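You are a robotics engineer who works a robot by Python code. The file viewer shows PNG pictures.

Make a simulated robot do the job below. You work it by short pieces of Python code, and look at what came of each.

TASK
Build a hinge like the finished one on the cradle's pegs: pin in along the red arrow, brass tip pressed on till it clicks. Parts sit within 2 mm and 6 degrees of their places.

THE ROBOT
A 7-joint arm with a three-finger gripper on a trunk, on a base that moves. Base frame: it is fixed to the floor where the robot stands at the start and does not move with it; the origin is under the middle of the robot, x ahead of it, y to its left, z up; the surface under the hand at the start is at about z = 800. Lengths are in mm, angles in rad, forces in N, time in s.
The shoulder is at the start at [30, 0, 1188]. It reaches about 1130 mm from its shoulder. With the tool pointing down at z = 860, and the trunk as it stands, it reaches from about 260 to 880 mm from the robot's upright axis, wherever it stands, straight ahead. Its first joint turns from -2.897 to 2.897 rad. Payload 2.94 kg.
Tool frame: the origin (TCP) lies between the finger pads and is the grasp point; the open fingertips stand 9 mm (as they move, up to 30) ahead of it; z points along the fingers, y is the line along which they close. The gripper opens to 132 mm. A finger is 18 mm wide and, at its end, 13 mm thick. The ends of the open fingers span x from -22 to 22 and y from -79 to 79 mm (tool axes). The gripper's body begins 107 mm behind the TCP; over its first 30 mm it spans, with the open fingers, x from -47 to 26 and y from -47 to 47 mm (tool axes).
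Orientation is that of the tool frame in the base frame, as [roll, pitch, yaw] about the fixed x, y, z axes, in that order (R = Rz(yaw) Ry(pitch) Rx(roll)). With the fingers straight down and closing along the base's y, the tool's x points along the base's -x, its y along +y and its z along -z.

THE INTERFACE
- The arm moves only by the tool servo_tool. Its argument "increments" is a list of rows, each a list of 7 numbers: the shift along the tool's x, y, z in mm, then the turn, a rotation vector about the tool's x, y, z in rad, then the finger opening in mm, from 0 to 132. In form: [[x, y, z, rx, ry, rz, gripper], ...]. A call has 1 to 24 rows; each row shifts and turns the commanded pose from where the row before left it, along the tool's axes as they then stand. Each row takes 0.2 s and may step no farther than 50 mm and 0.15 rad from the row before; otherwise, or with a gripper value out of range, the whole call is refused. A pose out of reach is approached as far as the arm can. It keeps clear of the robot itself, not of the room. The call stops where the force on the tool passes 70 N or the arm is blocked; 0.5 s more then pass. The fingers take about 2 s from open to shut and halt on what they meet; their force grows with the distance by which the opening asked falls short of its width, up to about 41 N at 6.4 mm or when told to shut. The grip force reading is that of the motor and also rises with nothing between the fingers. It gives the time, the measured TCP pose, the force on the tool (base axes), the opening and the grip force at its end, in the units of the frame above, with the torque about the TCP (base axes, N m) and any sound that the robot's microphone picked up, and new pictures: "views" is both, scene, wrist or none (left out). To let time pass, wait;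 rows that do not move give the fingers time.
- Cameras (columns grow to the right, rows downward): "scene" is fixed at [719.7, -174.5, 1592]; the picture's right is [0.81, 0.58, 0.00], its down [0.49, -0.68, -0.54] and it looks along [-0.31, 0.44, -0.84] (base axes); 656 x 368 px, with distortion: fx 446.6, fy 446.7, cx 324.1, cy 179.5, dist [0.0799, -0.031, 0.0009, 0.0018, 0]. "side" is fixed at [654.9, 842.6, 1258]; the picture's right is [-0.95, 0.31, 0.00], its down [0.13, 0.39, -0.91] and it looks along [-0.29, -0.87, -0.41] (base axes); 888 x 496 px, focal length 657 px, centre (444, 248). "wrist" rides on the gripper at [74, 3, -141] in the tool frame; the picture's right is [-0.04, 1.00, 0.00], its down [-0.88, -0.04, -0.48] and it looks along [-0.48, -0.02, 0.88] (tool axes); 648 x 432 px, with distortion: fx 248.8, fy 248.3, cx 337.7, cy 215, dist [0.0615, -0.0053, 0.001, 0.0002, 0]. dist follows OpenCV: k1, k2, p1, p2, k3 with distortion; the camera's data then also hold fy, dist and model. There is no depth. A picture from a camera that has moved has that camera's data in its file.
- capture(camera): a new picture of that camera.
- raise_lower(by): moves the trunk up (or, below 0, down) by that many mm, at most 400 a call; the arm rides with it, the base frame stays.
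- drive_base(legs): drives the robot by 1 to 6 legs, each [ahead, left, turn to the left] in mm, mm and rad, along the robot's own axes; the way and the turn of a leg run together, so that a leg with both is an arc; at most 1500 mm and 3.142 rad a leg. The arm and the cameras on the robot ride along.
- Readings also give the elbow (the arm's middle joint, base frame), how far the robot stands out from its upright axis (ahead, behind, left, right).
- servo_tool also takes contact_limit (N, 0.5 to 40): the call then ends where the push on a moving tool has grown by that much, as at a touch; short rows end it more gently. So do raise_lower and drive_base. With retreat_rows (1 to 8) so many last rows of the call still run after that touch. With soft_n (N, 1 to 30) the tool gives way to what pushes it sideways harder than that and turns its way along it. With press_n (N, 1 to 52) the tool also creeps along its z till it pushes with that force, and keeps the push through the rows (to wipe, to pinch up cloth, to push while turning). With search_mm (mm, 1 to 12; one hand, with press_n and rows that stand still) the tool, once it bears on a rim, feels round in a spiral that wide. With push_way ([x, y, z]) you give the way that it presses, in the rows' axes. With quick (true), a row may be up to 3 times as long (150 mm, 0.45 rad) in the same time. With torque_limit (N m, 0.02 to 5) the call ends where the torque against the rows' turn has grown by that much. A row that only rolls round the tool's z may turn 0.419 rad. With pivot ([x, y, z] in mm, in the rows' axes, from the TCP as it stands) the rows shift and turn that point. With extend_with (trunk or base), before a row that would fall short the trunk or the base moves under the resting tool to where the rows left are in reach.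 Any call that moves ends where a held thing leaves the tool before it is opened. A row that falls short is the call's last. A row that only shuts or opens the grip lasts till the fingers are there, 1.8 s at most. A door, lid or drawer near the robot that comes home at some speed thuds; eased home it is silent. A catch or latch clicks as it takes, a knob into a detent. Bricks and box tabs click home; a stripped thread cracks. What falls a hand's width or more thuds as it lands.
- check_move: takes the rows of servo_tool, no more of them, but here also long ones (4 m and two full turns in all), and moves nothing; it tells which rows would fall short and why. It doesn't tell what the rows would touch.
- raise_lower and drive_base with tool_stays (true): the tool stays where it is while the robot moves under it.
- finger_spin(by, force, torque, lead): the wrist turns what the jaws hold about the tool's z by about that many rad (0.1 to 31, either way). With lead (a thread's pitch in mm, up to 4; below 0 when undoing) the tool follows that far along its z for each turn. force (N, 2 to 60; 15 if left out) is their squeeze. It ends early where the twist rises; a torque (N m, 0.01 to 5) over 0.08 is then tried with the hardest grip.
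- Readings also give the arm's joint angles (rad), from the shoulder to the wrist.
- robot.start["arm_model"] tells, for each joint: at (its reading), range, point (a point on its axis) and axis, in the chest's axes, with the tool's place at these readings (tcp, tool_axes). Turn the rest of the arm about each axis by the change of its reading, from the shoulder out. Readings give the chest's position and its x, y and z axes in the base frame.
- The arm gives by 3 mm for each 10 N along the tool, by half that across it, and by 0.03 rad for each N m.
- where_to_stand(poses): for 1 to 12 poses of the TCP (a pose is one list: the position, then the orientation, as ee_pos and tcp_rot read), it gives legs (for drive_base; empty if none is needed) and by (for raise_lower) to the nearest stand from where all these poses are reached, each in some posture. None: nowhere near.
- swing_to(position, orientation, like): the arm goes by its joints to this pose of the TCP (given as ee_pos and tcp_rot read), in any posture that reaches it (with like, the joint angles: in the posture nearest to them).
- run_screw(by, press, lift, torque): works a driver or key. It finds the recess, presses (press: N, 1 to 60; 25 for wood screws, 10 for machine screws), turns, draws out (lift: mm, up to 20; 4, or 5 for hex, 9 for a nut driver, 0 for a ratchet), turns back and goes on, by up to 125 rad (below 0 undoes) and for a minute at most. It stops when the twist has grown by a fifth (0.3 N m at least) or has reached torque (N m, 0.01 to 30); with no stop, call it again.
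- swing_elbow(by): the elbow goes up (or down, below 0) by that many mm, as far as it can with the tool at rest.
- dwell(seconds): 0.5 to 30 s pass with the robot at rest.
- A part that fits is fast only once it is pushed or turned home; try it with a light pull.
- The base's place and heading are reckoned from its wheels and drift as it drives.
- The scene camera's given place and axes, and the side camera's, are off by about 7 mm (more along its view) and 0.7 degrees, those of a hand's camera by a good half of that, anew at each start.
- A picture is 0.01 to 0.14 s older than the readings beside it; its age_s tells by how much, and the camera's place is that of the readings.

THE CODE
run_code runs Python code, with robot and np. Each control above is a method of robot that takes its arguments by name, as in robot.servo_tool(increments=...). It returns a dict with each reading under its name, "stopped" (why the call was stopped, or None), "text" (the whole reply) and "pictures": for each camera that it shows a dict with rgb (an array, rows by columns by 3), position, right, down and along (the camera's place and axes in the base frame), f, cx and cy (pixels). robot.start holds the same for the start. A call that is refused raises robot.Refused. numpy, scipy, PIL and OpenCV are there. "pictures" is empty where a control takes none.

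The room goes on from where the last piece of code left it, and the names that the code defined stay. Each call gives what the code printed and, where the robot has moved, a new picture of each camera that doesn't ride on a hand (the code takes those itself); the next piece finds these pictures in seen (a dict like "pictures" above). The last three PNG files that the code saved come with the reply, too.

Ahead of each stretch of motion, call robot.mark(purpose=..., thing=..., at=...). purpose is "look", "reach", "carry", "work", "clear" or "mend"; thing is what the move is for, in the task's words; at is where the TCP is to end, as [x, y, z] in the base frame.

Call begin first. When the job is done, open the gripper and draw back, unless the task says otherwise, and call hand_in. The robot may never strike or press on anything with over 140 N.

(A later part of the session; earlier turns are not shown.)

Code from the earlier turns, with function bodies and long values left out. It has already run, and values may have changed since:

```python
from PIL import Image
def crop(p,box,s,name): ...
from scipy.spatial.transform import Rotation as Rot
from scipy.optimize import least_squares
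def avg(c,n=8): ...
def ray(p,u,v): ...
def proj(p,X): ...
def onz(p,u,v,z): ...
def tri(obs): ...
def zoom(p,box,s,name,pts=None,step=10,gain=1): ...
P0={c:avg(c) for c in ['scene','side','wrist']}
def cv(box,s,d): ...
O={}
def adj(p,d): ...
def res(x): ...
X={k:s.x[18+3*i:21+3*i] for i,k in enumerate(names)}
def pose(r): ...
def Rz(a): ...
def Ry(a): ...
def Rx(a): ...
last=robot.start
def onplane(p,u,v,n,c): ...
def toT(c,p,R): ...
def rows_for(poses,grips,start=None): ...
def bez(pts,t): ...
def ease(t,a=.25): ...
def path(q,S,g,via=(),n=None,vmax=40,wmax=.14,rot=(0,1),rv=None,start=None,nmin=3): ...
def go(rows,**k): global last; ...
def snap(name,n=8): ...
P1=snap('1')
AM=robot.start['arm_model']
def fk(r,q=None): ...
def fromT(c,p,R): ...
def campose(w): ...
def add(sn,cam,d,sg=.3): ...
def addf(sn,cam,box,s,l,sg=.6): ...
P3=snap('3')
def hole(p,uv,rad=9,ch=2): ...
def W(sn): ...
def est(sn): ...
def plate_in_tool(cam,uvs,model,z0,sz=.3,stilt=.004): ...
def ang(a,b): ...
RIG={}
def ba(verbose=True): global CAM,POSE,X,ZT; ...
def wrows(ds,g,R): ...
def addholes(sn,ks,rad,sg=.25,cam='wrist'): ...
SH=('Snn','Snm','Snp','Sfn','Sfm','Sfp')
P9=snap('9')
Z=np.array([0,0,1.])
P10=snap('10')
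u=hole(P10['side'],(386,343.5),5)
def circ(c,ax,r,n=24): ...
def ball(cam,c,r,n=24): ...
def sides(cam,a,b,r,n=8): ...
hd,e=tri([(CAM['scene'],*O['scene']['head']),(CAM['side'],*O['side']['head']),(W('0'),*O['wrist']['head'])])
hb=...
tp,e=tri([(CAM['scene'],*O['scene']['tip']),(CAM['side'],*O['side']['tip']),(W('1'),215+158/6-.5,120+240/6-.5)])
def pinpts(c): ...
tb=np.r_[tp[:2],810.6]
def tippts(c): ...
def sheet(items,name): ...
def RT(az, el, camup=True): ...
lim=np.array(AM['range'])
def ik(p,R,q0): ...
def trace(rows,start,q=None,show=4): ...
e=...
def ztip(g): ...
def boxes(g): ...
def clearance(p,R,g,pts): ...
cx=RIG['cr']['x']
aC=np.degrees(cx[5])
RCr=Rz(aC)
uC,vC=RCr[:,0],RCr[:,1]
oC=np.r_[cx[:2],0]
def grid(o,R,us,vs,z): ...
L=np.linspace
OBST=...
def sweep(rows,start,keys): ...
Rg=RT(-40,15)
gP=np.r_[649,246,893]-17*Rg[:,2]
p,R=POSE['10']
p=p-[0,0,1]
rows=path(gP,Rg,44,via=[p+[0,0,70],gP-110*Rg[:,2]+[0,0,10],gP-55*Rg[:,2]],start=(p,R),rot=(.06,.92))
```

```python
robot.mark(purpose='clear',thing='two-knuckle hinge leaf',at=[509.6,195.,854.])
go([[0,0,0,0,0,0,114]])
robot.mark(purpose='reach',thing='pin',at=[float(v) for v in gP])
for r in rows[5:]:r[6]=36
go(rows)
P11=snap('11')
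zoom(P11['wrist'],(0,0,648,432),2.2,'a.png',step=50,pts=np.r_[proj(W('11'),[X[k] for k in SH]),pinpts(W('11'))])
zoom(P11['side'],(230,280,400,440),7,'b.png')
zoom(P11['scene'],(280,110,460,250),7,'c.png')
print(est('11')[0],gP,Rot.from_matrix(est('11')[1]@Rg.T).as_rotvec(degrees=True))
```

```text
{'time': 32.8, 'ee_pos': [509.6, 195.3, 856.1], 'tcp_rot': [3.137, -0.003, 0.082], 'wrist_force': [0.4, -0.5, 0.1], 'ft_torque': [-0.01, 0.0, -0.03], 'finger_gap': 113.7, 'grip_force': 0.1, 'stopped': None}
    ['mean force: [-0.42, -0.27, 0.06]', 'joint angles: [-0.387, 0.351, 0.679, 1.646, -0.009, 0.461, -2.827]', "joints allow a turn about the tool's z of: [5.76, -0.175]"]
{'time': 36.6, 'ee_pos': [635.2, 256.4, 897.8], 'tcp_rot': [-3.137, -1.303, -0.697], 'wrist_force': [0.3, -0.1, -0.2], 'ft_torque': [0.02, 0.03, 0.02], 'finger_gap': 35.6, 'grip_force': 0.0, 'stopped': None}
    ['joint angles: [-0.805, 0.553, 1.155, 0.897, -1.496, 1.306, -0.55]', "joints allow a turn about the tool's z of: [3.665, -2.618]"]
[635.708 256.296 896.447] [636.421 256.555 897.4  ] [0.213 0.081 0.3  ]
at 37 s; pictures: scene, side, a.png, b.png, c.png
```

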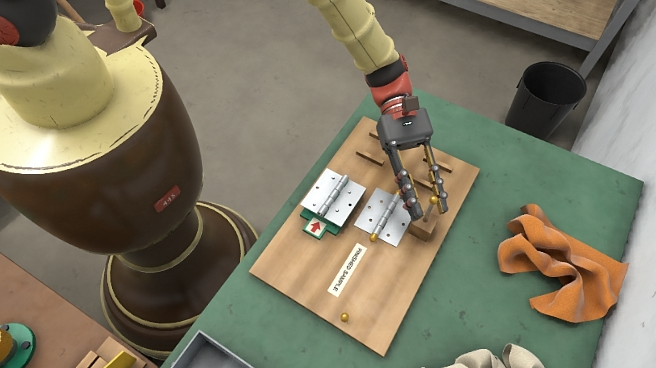

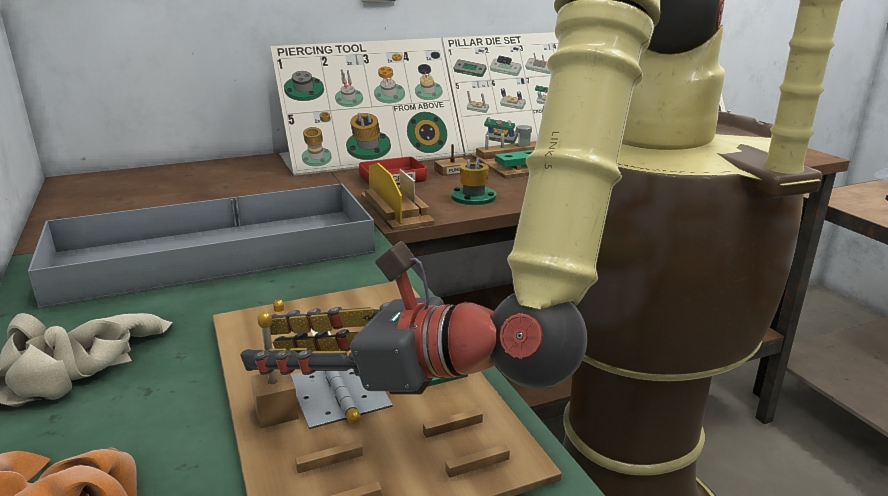

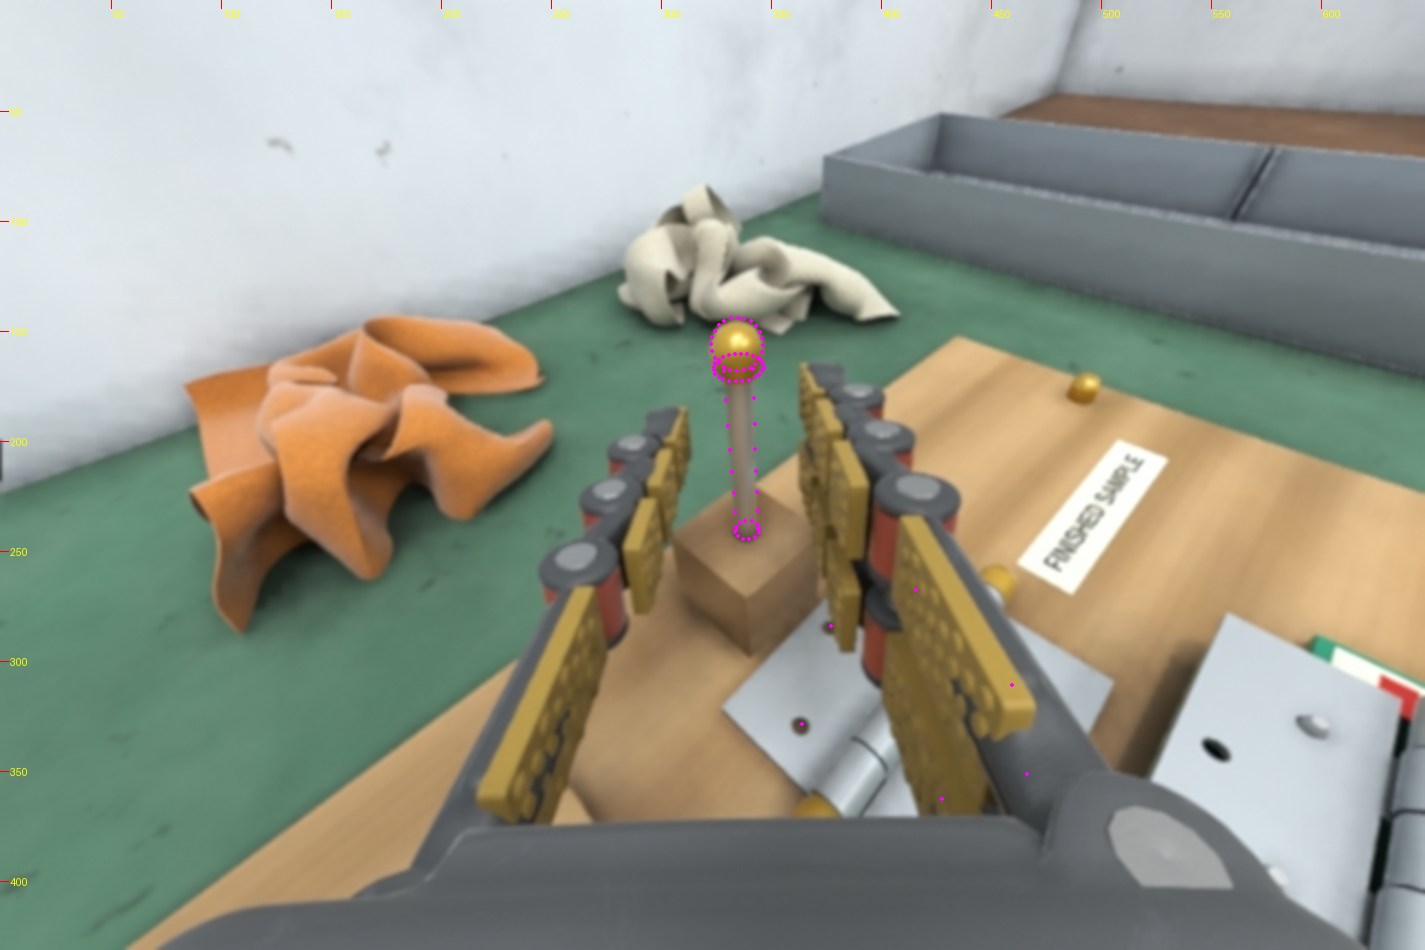

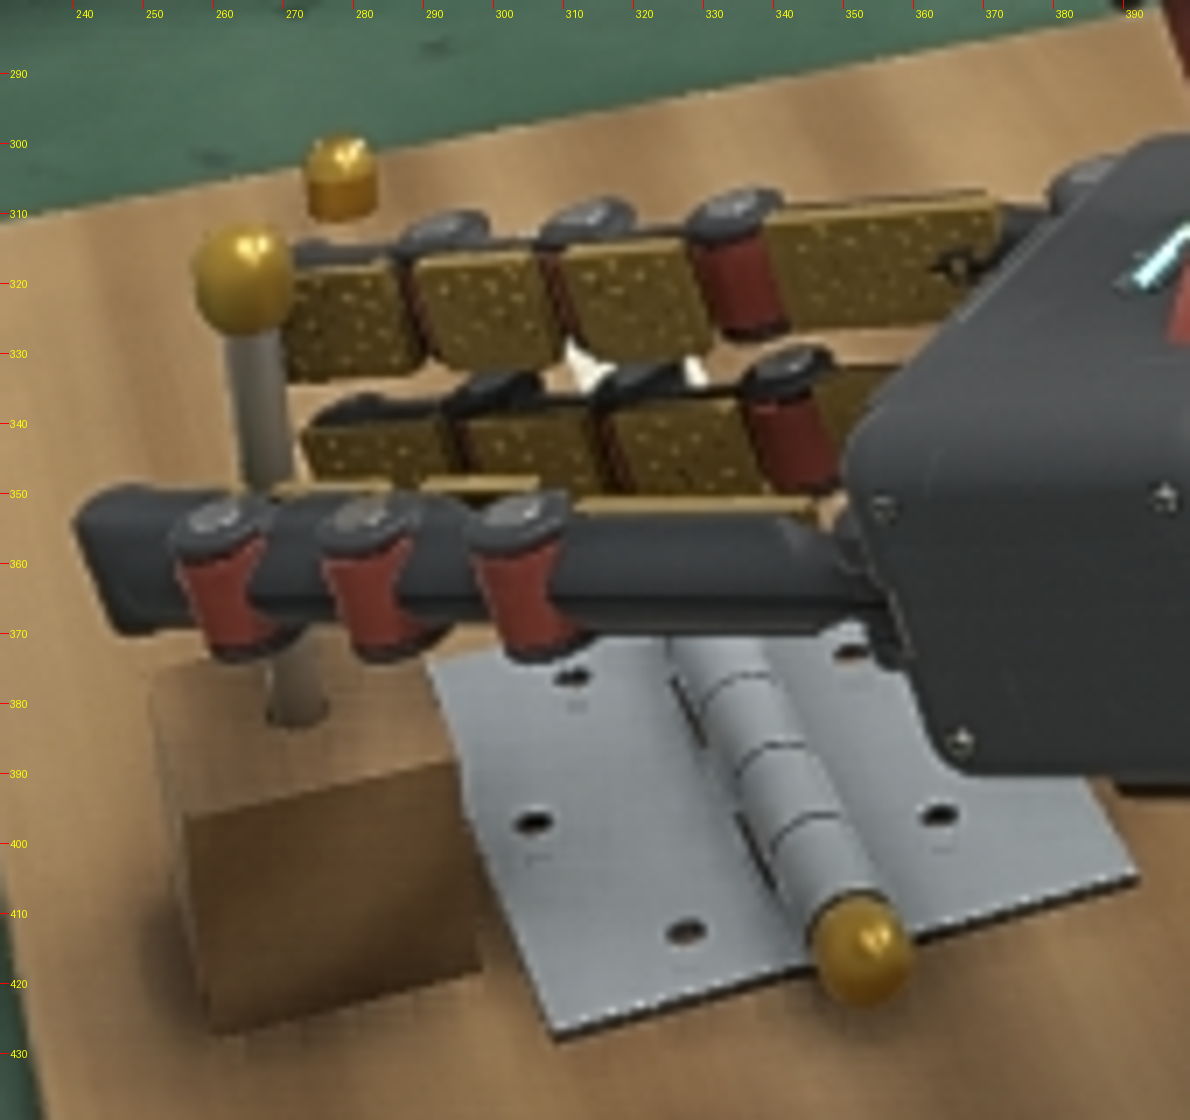

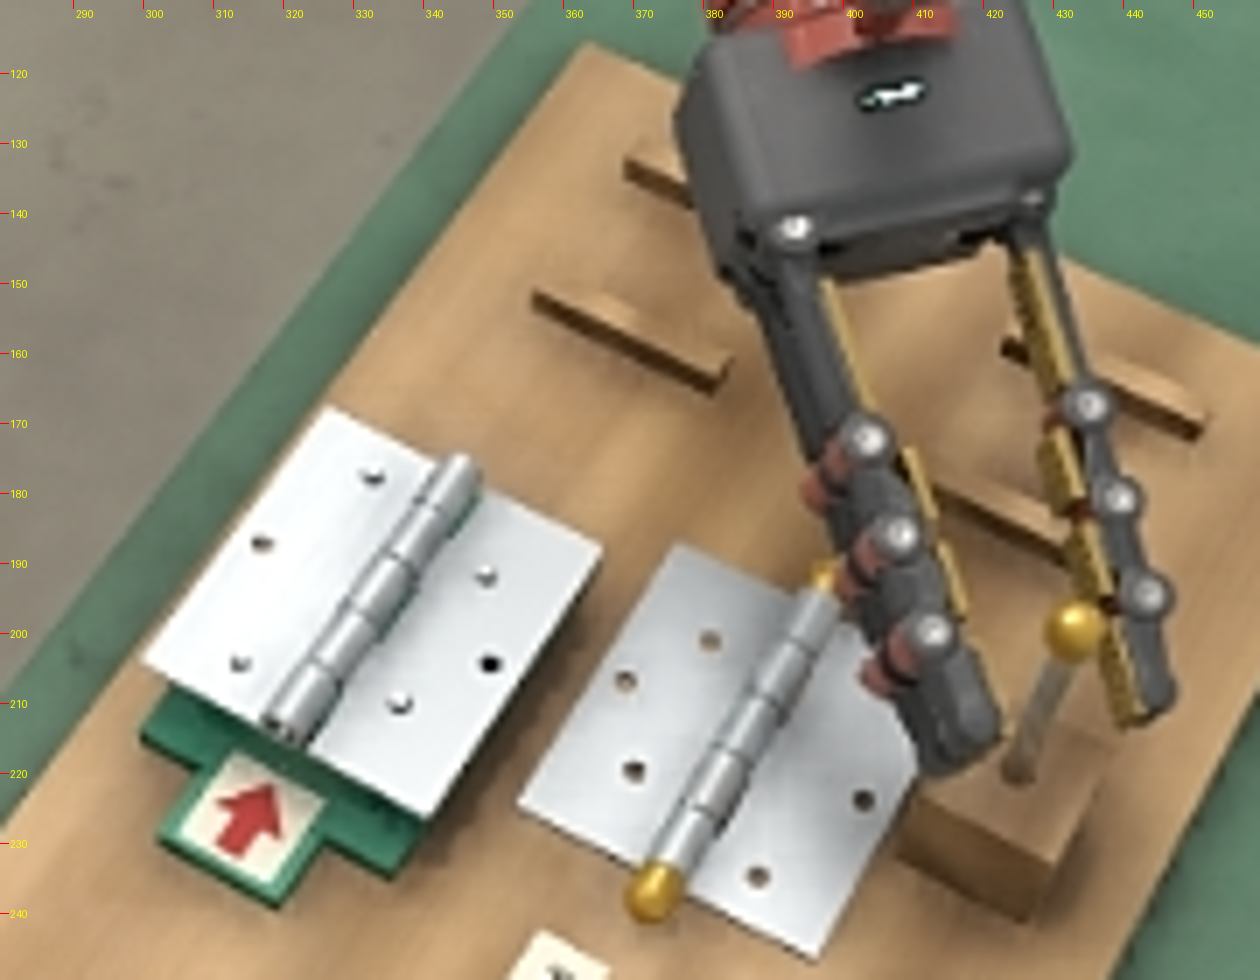

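```python
addholes('11',['Sfp'],7);X['B2m']=X['B1m'].copy();addholes('11',['B2m'],11);addholes('11',['B2m'],3,cam='scene');addholes('11',['B1m'],11,.6)
sheet([(P11['wrist'],(295,135,385,260),8,pinpts(W('11'))),(P11['wrist'],(478,160,508,190),12,tippts(W('11')))],'a.png')
zoom(P11['wrist'],(315,260,648,432),4.2,'b.png',pts=proj(W('11'),[X[k] for k in ('Scfp','Scnn','Gfn','Gfp','Sfm')]))
```

```text
Sfp [-0.496  1.272] 
B2m [-1.047  1.473] 
B2m [0.098 0.103] 
B1m [-1.047  1.473]
at 37 s; pictures: a.png, b.png
```

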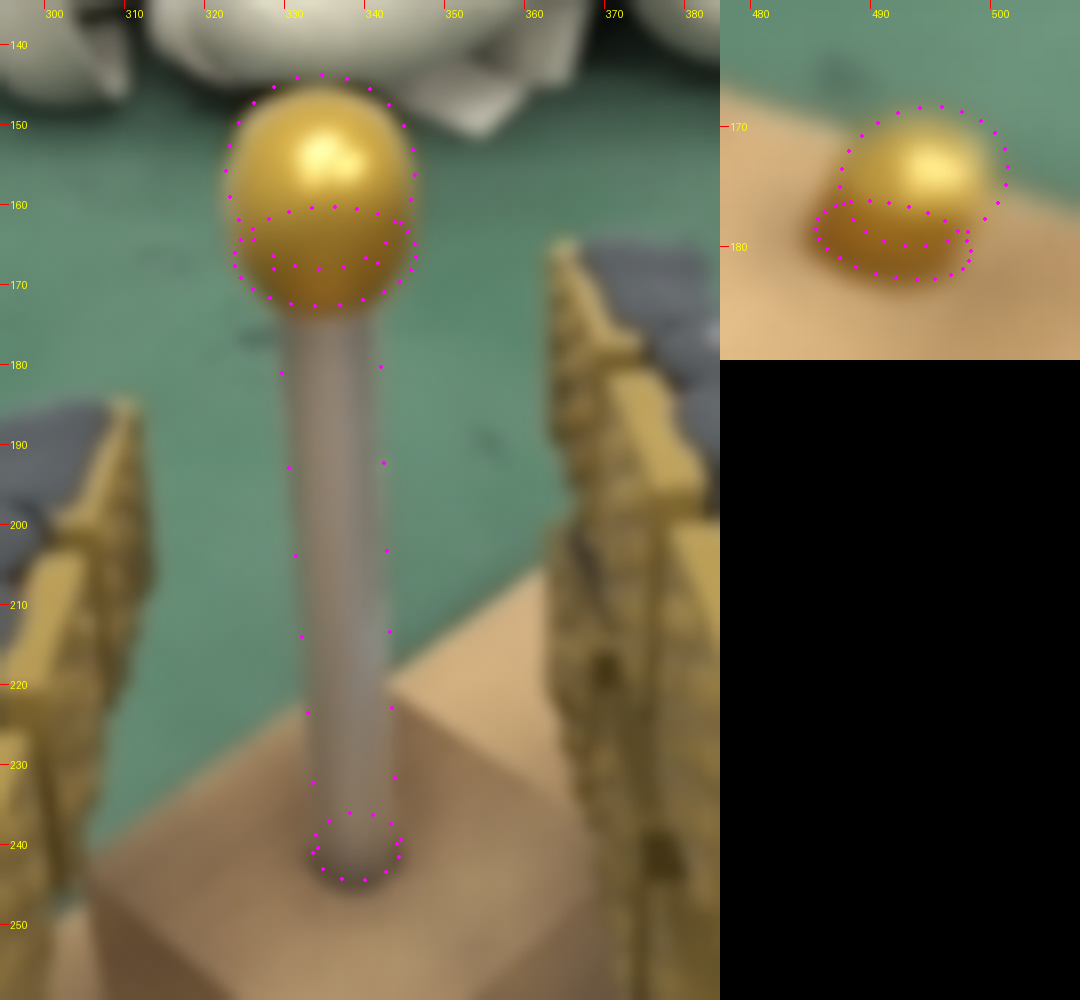

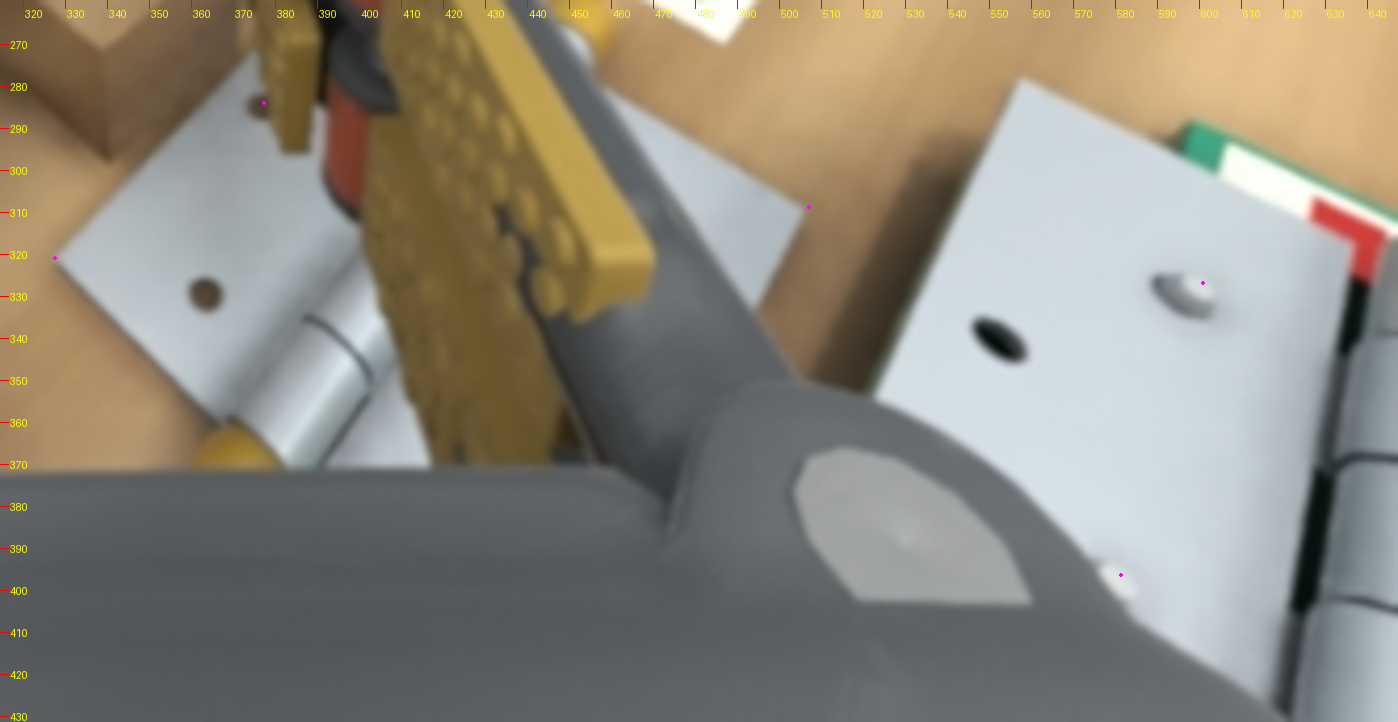

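```python
add('11','wrist',cv((315,260),4.2,dict(Scfp=(54,262),Scnn=(806,210),Gfn=(1198,288),Gfp=(1117,582),Sfm=(261,106))),.6)
X['head']=hd;X['tip']=tp;X['bh']=hb
add('11','wrist',dict(head=(334.5,157.2),bh=(338.7,241.8),tip=(493.2,175.1)),.4)
for c in('scene','side','wrist'):add('0',c,dict(head=O[c]['head']),.5)
for c in('scene','side'):add('0',c,dict(tip=O[c]['tip']),.5)
add('1','wrist',dict(tip=(215+158/6-.5,120+240/6-.5)),.5)
add('0','scene',dict(bh=(320+949/9-.5,185+316/9-.5)),.4);add('0','side',dict(bh=(230+340/8-.5,290+733/8-.5)),.4)
addf('11','wrist',(295,135),8,[((21.7,1,0),(549,237)),((8.7,-1,0),(138,398)),((-8.7,-1,0),(157,573)),((-4.3,1,0),(545,520))])
ba()
p,R=POSE['11']
h,b=R.T@(X['head']-p),R.T@(X['bh']-p);c0=h+(b-h)*h[0]/(h[0]-b[0]);print(X['head'],X['bh'],X['tip'],h,b,c0)
assert abs(c0[1])<2 and 12<c0[2]<21
dx=float(np.clip(h[0]-33.5,-2,1))
go([[dx/2,c0[1]/2,0,0,0,0,24],[dx/2,c0[1]/2,0,0,0,0,14],[0,0,0,0,0,0,0],[0,0,0,0,0,0,0]])
P12=snap('12')
sheet([(P12['wrist'],(295,135,385,260),8,None),(P12['side'],(235,295,320,400),9,pinpts(CAM['side']))],'a.png')
zoom(P12['wrist'],(0,0,648,432),2.2,'b.png',step=50)
```

```text
cost 97.69393256730618 666
[[ 3.194 -3.936  4.627 -0.075 -0.264  0.456]
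 [ 1.765  1.085  1.659  0.037  0.066  0.046]
 [-1.441 -0.691  2.517  0.072  0.404 -0.26 ]
 [ 0.883  0.276 -1.668  0.106 -0.055 -0.059]
 [ 0.458  0.524 -0.326 -0.036  0.068  0.097]
 [ 0.864 -1.258  0.596  0.084  0.032 -0.033]
 [ 0.204 -0.2   -1.329 -0.102 -0.123 -0.067]
 [-0.165  0.456 -1.768 -0.077 -0.049 -0.032]
 [-0.065 -0.141 -1.075 -0.054 -0.002 -0.022]
 [-1.362  1.298 -0.764  0.003  0.01   0.004]
 [ 0.086 -0.197 -1.025 -0.102  0.087 -0.064]
 [-0.679  0.853  0.513 -0.074  0.008 -0.041]
 [-0.741  0.102 -0.882 -0.052 -0.007 -0.072]
 [ 1.302  0.347 -0.975  0.064 -0.073 -0.11 ]] ['0', '1', '10', '11', '2', '3', '4', '6', '7', '8', '9'] {'0': np.float64(6.873823003361363), '1': np.float64(14.964889787544053), '11': np.float64(28.743750020005272)}
cr [477.643 192.45  841.296   0.007   0.003   4.514]
sa [578.821 229.981 812.397  -0.007   0.016   5.857]
A0 [642.601  98.984 812.452   0.01   -0.022  11.693]
B0 [494.525 359.297 824.246  -0.006   0.004   4.488]
TA [10.765  0.017 19.003 -0.05  -0.014  0.173]
TB [-10.232  -0.066  15.697   0.028  -0.011  -0.016]
('0', 'side', 'Scfn', array([-1.136,  0.053]), 0.5)
[648.739 246.13  926.114] [649.008 246.117 849.268] [625.309  18.673 817.37 ] [32.979 -0.82   8.345] [-41.128  -0.888  28.681] [ 0.    -0.85  17.395]
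{'time': 38.9, 'ee_pos': [636.4, 257.9, 895.7], 'tcp_rot': [3.127, -1.303, -0.68], 'wrist_force': [-1.7, -0.8, 0.3], 'ft_torque': [-0.06, -0.02, 0.0], 'finger_gap': 7.7, 'grip_force': 41.4, 'stopped': None}
    ['mean force: [-0.6, -1.03, -0.01]', 'joint angles: [-0.803, 0.562, 1.15, 0.892, -1.494, 1.307, -0.557]', "joints allow a turn about the tool's z of: [3.665, -2.618]"]
at 39 s; pictures: scene, side, a.png, b.png
```

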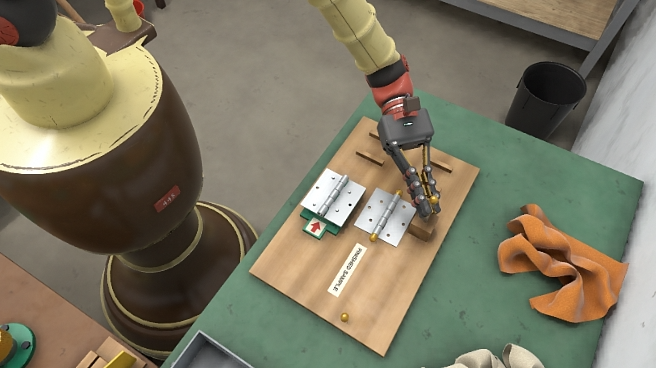

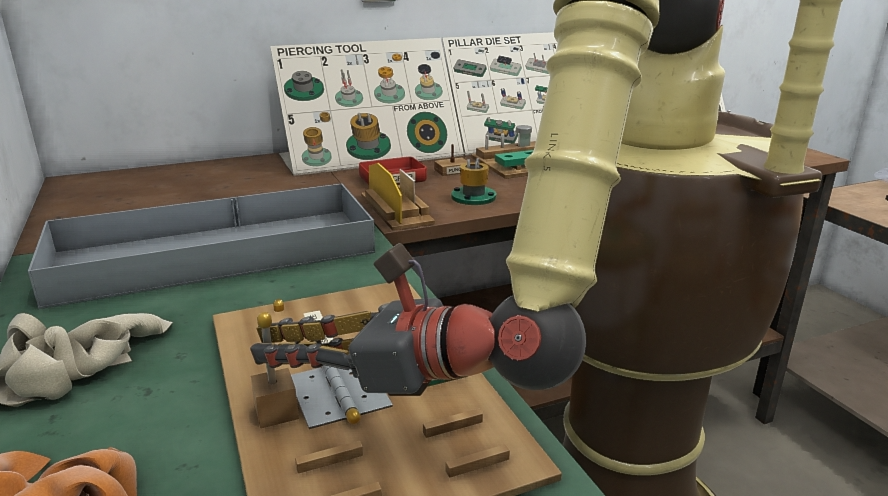

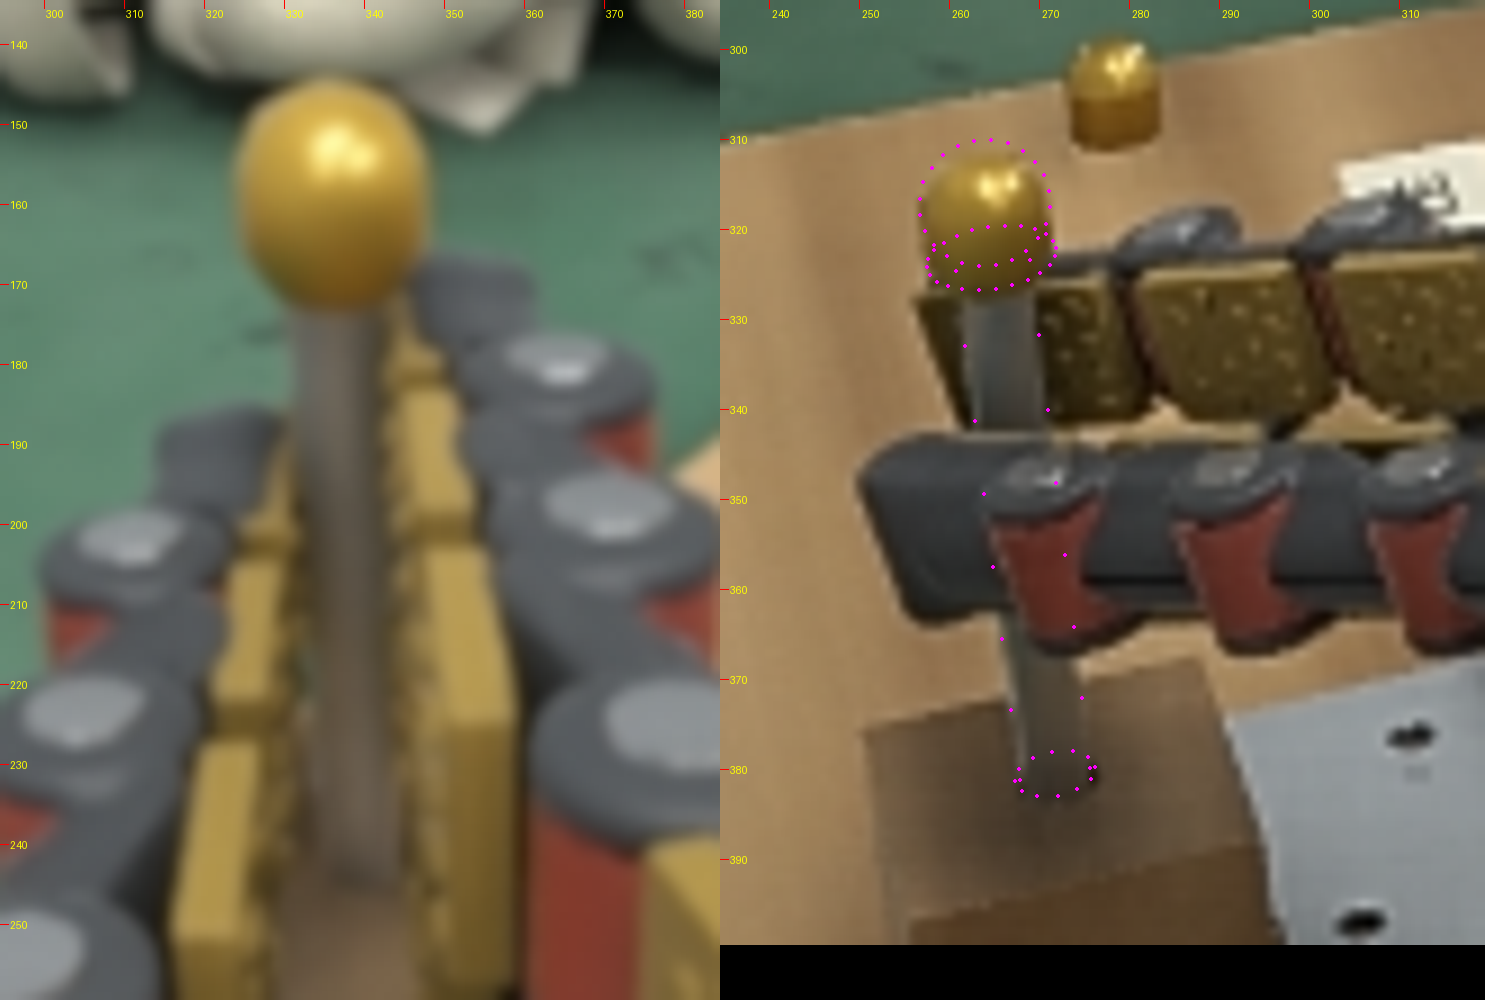

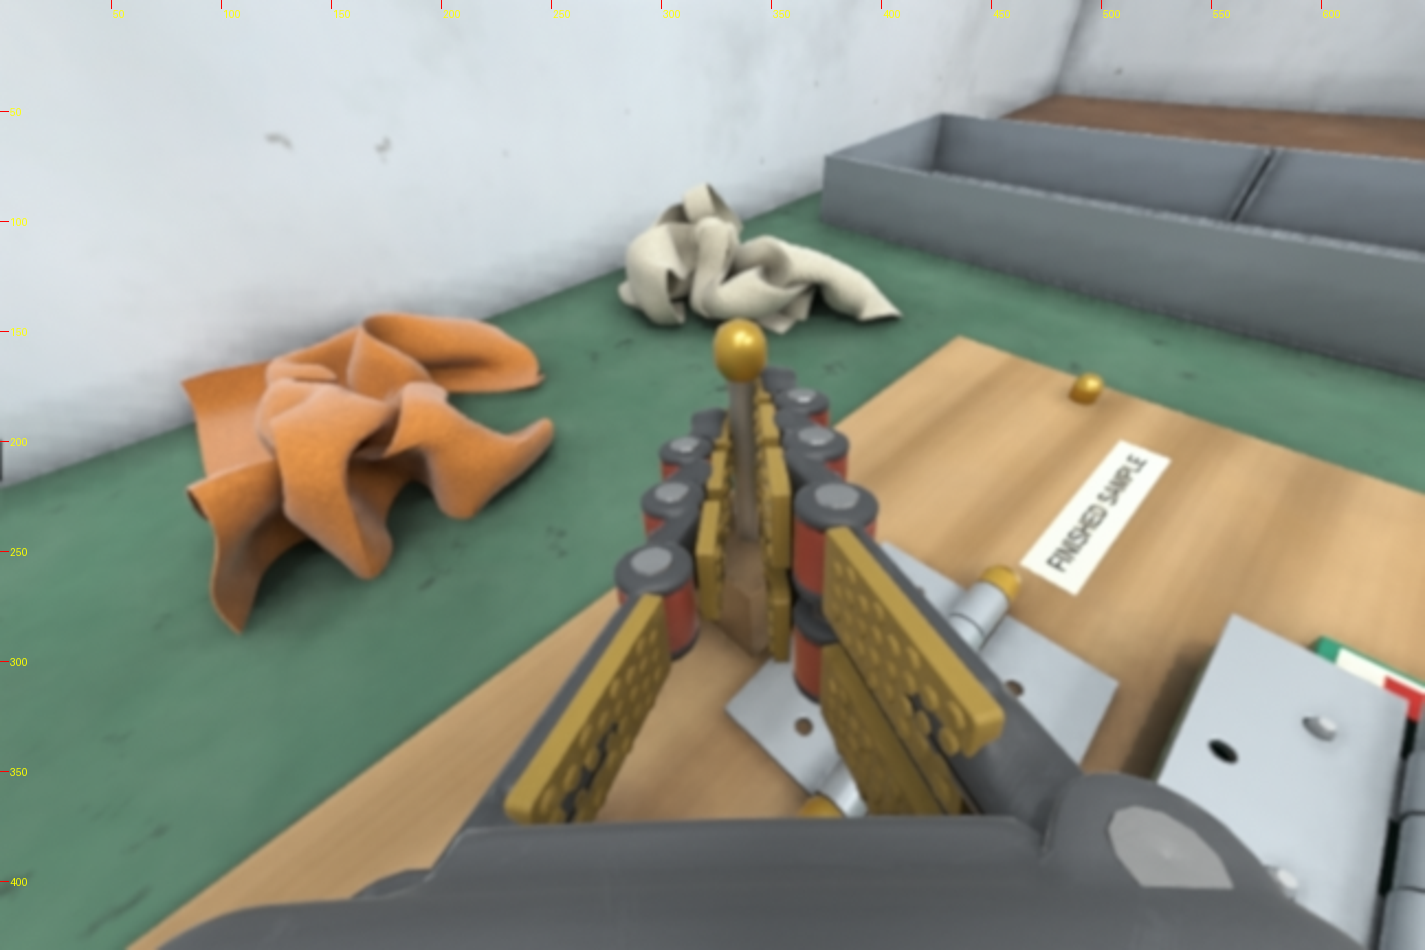

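```python
addholes('12',['Sfp'],7);addholes('12',['B2m'],11)
X['Kp']=oC+50*vC+842*Z;X['Km']=oC+10*vC+842*Z
add('7','wrist',cv((0,130),5,dict(Kp=(749,466),Km=(394,479))),.4);add('9','side',cv((350,280),9,dict(Kp=(736,685))),.3)
add('6','side',cv((360,280),9,dict(Km=(533,521))),.4)
add('12','wrist',{'head':(336.1,156.2)},.7)
ba(False)
cx=RIG['cr']['x'];aC=np.degrees(cx[5]);RCr=Rz(aC);uC,vC=RCr[:,0],RCr[:,1];oC=np.r_[cx[:2],0]
def cr(P): return (np.array(P)-oC)@RCr
for k in('Kp','Km','A1m','B2m','Cfp','Dfp','Am'):print(k,cr(X[k]))
p,R=POSE['12']
dT=R.T@(-Z);hT=R.T@(X['head']-p);print(dT,hT)
dT[1]=0;dT/=np.linalg.norm(dT);hT[1]=0
eT=hT+dT*116
zax=X['Kp'][2]
Ri=RT(aC-90,90+np.degrees(np.arcsin(dT[2])));print(Ri@dT,vC)
pi_=oC-.15*uC-63*vC+zax*Z-Ri@eT;print(pi_)
ups=[(p+Z*h,R) for h in(3,11,25,45)]
s2=ups[-1]
rows=rows_for(ups,[0]*4,(p,R))
rv=Rot.from_matrix(Ri@R.T).as_rotvec();n=17
ts=[(ease(.125+.875*(i+1)/n)-ease(.125))/(1-ease(.125)) for i in range(n)]
ps=[(bez([s2[0],s2[0]+Z*60,pi_+Z*70-10*vC,pi_],t),Rot.from_rotvec(rv*ease((i+1)/n,.15)).as_matrix()@R) for i,t in enumerate(ts)]
rows+=rows_for(ps,[0]*n,s2)
for (q,S),r in zip(ups+ps,rows):print((q+S@eT).round(),np.linalg.norm(r[:3]).round(1),np.linalg.norm(r[3:6]).round(3),[np.linalg.norm(OBST[k]-(q+S@eT),axis=1).min().round() for k in('hinge','block')],clearance(q,S,8,OBST['board']).round())
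print(robot.check_move(increments=rows)['text'])
```

```text
Sfp [-1.302  1.343] 
B2m [-1.117  1.429] 
Kp [ -0.411  50.137 842.141]
Km [ -0.552  10.15  842.617]
A1m [-37.397   0.257 837.857]
B2m [ 37.098   0.129 837.585]
Cfp [ 28.559  48.491 834.636]
Dfp [ 41.458  59.891 816.12 ]
Am [ 120.379 -110.778  812.067]
[-0.965 -0.003  0.263] [33.8    0.668  7.721]
[-0.079  0.997  0.   ] [-0.079  0.997  0.   ]
[489.265  44.533 858.478]
[649. 247. 813.] 3.0 0.0 [np.float64(132.0), np.float64(38.0)] 59.0
[649. 247. 821.] 8.0 0.0 [np.float64(131.0), np.float64(30.0)] 67.0
[649. 247. 835.] 14.0 0.0 [np.float64(129.0), np.float64(16.0)] 81.0
[649. 247. 855.] 20.0 0.0 [np.float64(130.0), np.float64(4.0)] 101.0
[647. 247. 862.] 7.2 0.023 [np.float64(129.0), np.float64(11.0)] 107.0
[641. 247. 868.] 9.5 0.07 [np.float64(124.0), np.float64(18.0)] 113.0
[630. 243. 873.] 14.3 0.112 [np.float64(114.0), np.float64(23.0)] 116.0
[615. 236. 876.] 18.8 0.119 [np.float64(101.0), np.float64(30.0)] 117.0
[599. 226. 877.] 22.9 0.119 [np.float64(85.0), np.float64(41.0)] 114.0
[581. 213. 877.] 26.0 0.119 [np.float64(69.0), np.float64(57.0)] 110.0
[563. 198. 874.] 28.2 0.119 [np.float64(52.0), np.float64(76.0)] 104.0
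[546. 183. 871.] 29.3 0.119 [np.float64(36.0), np.float64(97.0)] 96.0
[529. 167. 866.] 29.3 0.119 [np.float64(25.0), np.float64(118.0)] 86.0
[513. 153. 861.] 28.2 0.119 [np.float64(19.0), np.float64(138.0)] 76.0
[500. 141. 855.] 26.1 0.119 [np.float64(14.0), np.float64(155.0)] 64.0
[489. 131. 849.] 23.2 0.119 [np.float64(12.0), np.float64(169.0)] 53.0
[483. 126. 843.] 18.3 0.119 [np.float64(16.0), np.float64(178.0)] 42.0
[480. 126. 841.] 12.2 0.119 [np.float64(17.0), np.float64(180.0)] 30.0
[481. 128. 841.] 8.0 0.112 [np.float64(15.0), np.float64(179.0)] 21.0
[482. 129. 842.] 4.7 0.07 [np.float64(14.0), np.float64(177.0)] 16.0
[483. 130. 842.] 1.6 0.023 [np.float64(13.0), np.float64(176.0)] 15.0
every row is in reach
at 39 s; pictures: scene, side
```

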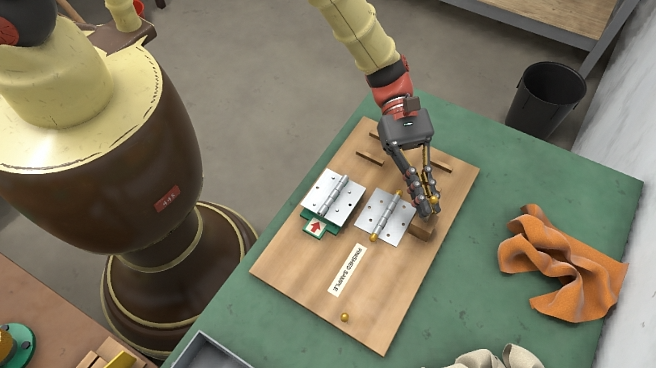

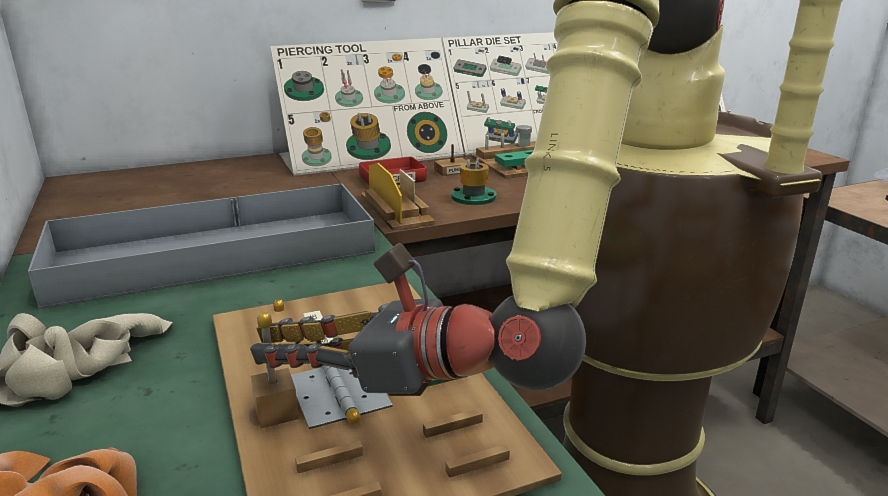

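```python
ups=[(p+Z*h,R) for h in(3,10,21,34,47)];s2=ups[-1]
rows=rows_for(ups,[0]*5,(p,R))
ps=[(bez([s2[0],s2[0]+Z*70,pi_+Z*85-18*vC,pi_],t),Rot.from_rotvec(rv*ease((i+1)/n,.15)).as_matrix()@R) for i,t in enumerate(ts)]
rows+=rows_for(ps,[0]*n,s2)
robot.mark(purpose='carry',thing='pin',at=[float(v) for v in pi_])
go(rows)
P13=snap('13')
def pinT(c,sn,Lp=116):
    p,R=POSE[sn] if sn in POSE else est(sn);h=p+R@hT;d=R@dT
    return proj(c,np.r_[ball(c,h,7,12),sides(c,h+7*d,h+Lp*d,4,12),circ(h+Lp*d,d,4,10)])
def kn(c,v): return proj(c,np.r_[circ(oC-.3*uC+v*vC+zax*Z,vC,7,16)])
sheet([(P13['wrist'],(270,135,410,310),7,np.r_[pinT(W('13'),'13'),kn(W('13'),-50)])],'a.png')
sheet([(P13['side'],(360,260,450,370),9,None),(P13['scene'],(280,195,345,275),11,None)],'b.png')
zoom(P13['wrist'],(0,0,648,432),2.2,'c.png',step=50)
```

```text
{'time': 43.8, 'ee_pos': [489.6, 45.2, 859.8], 'tcp_rot': [-3.141, 0.272, -1.491], 'wrist_force': [1.1, -0.7, -0.6], 'ft_torque': [-0.03, 0.01, 0.01], 'finger_gap': 7.7, 'grip_force': 40.7, 'stopped': None}
    ['joint angles: [0.059, 0.077, 1.051, 1.543, 0.517, 0.567, -2.164]', "joints allow a turn about the tool's z of: [5.411, -0.873]"]
at 44 s; pictures: scene, side, a.png, b.png, c.png
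```

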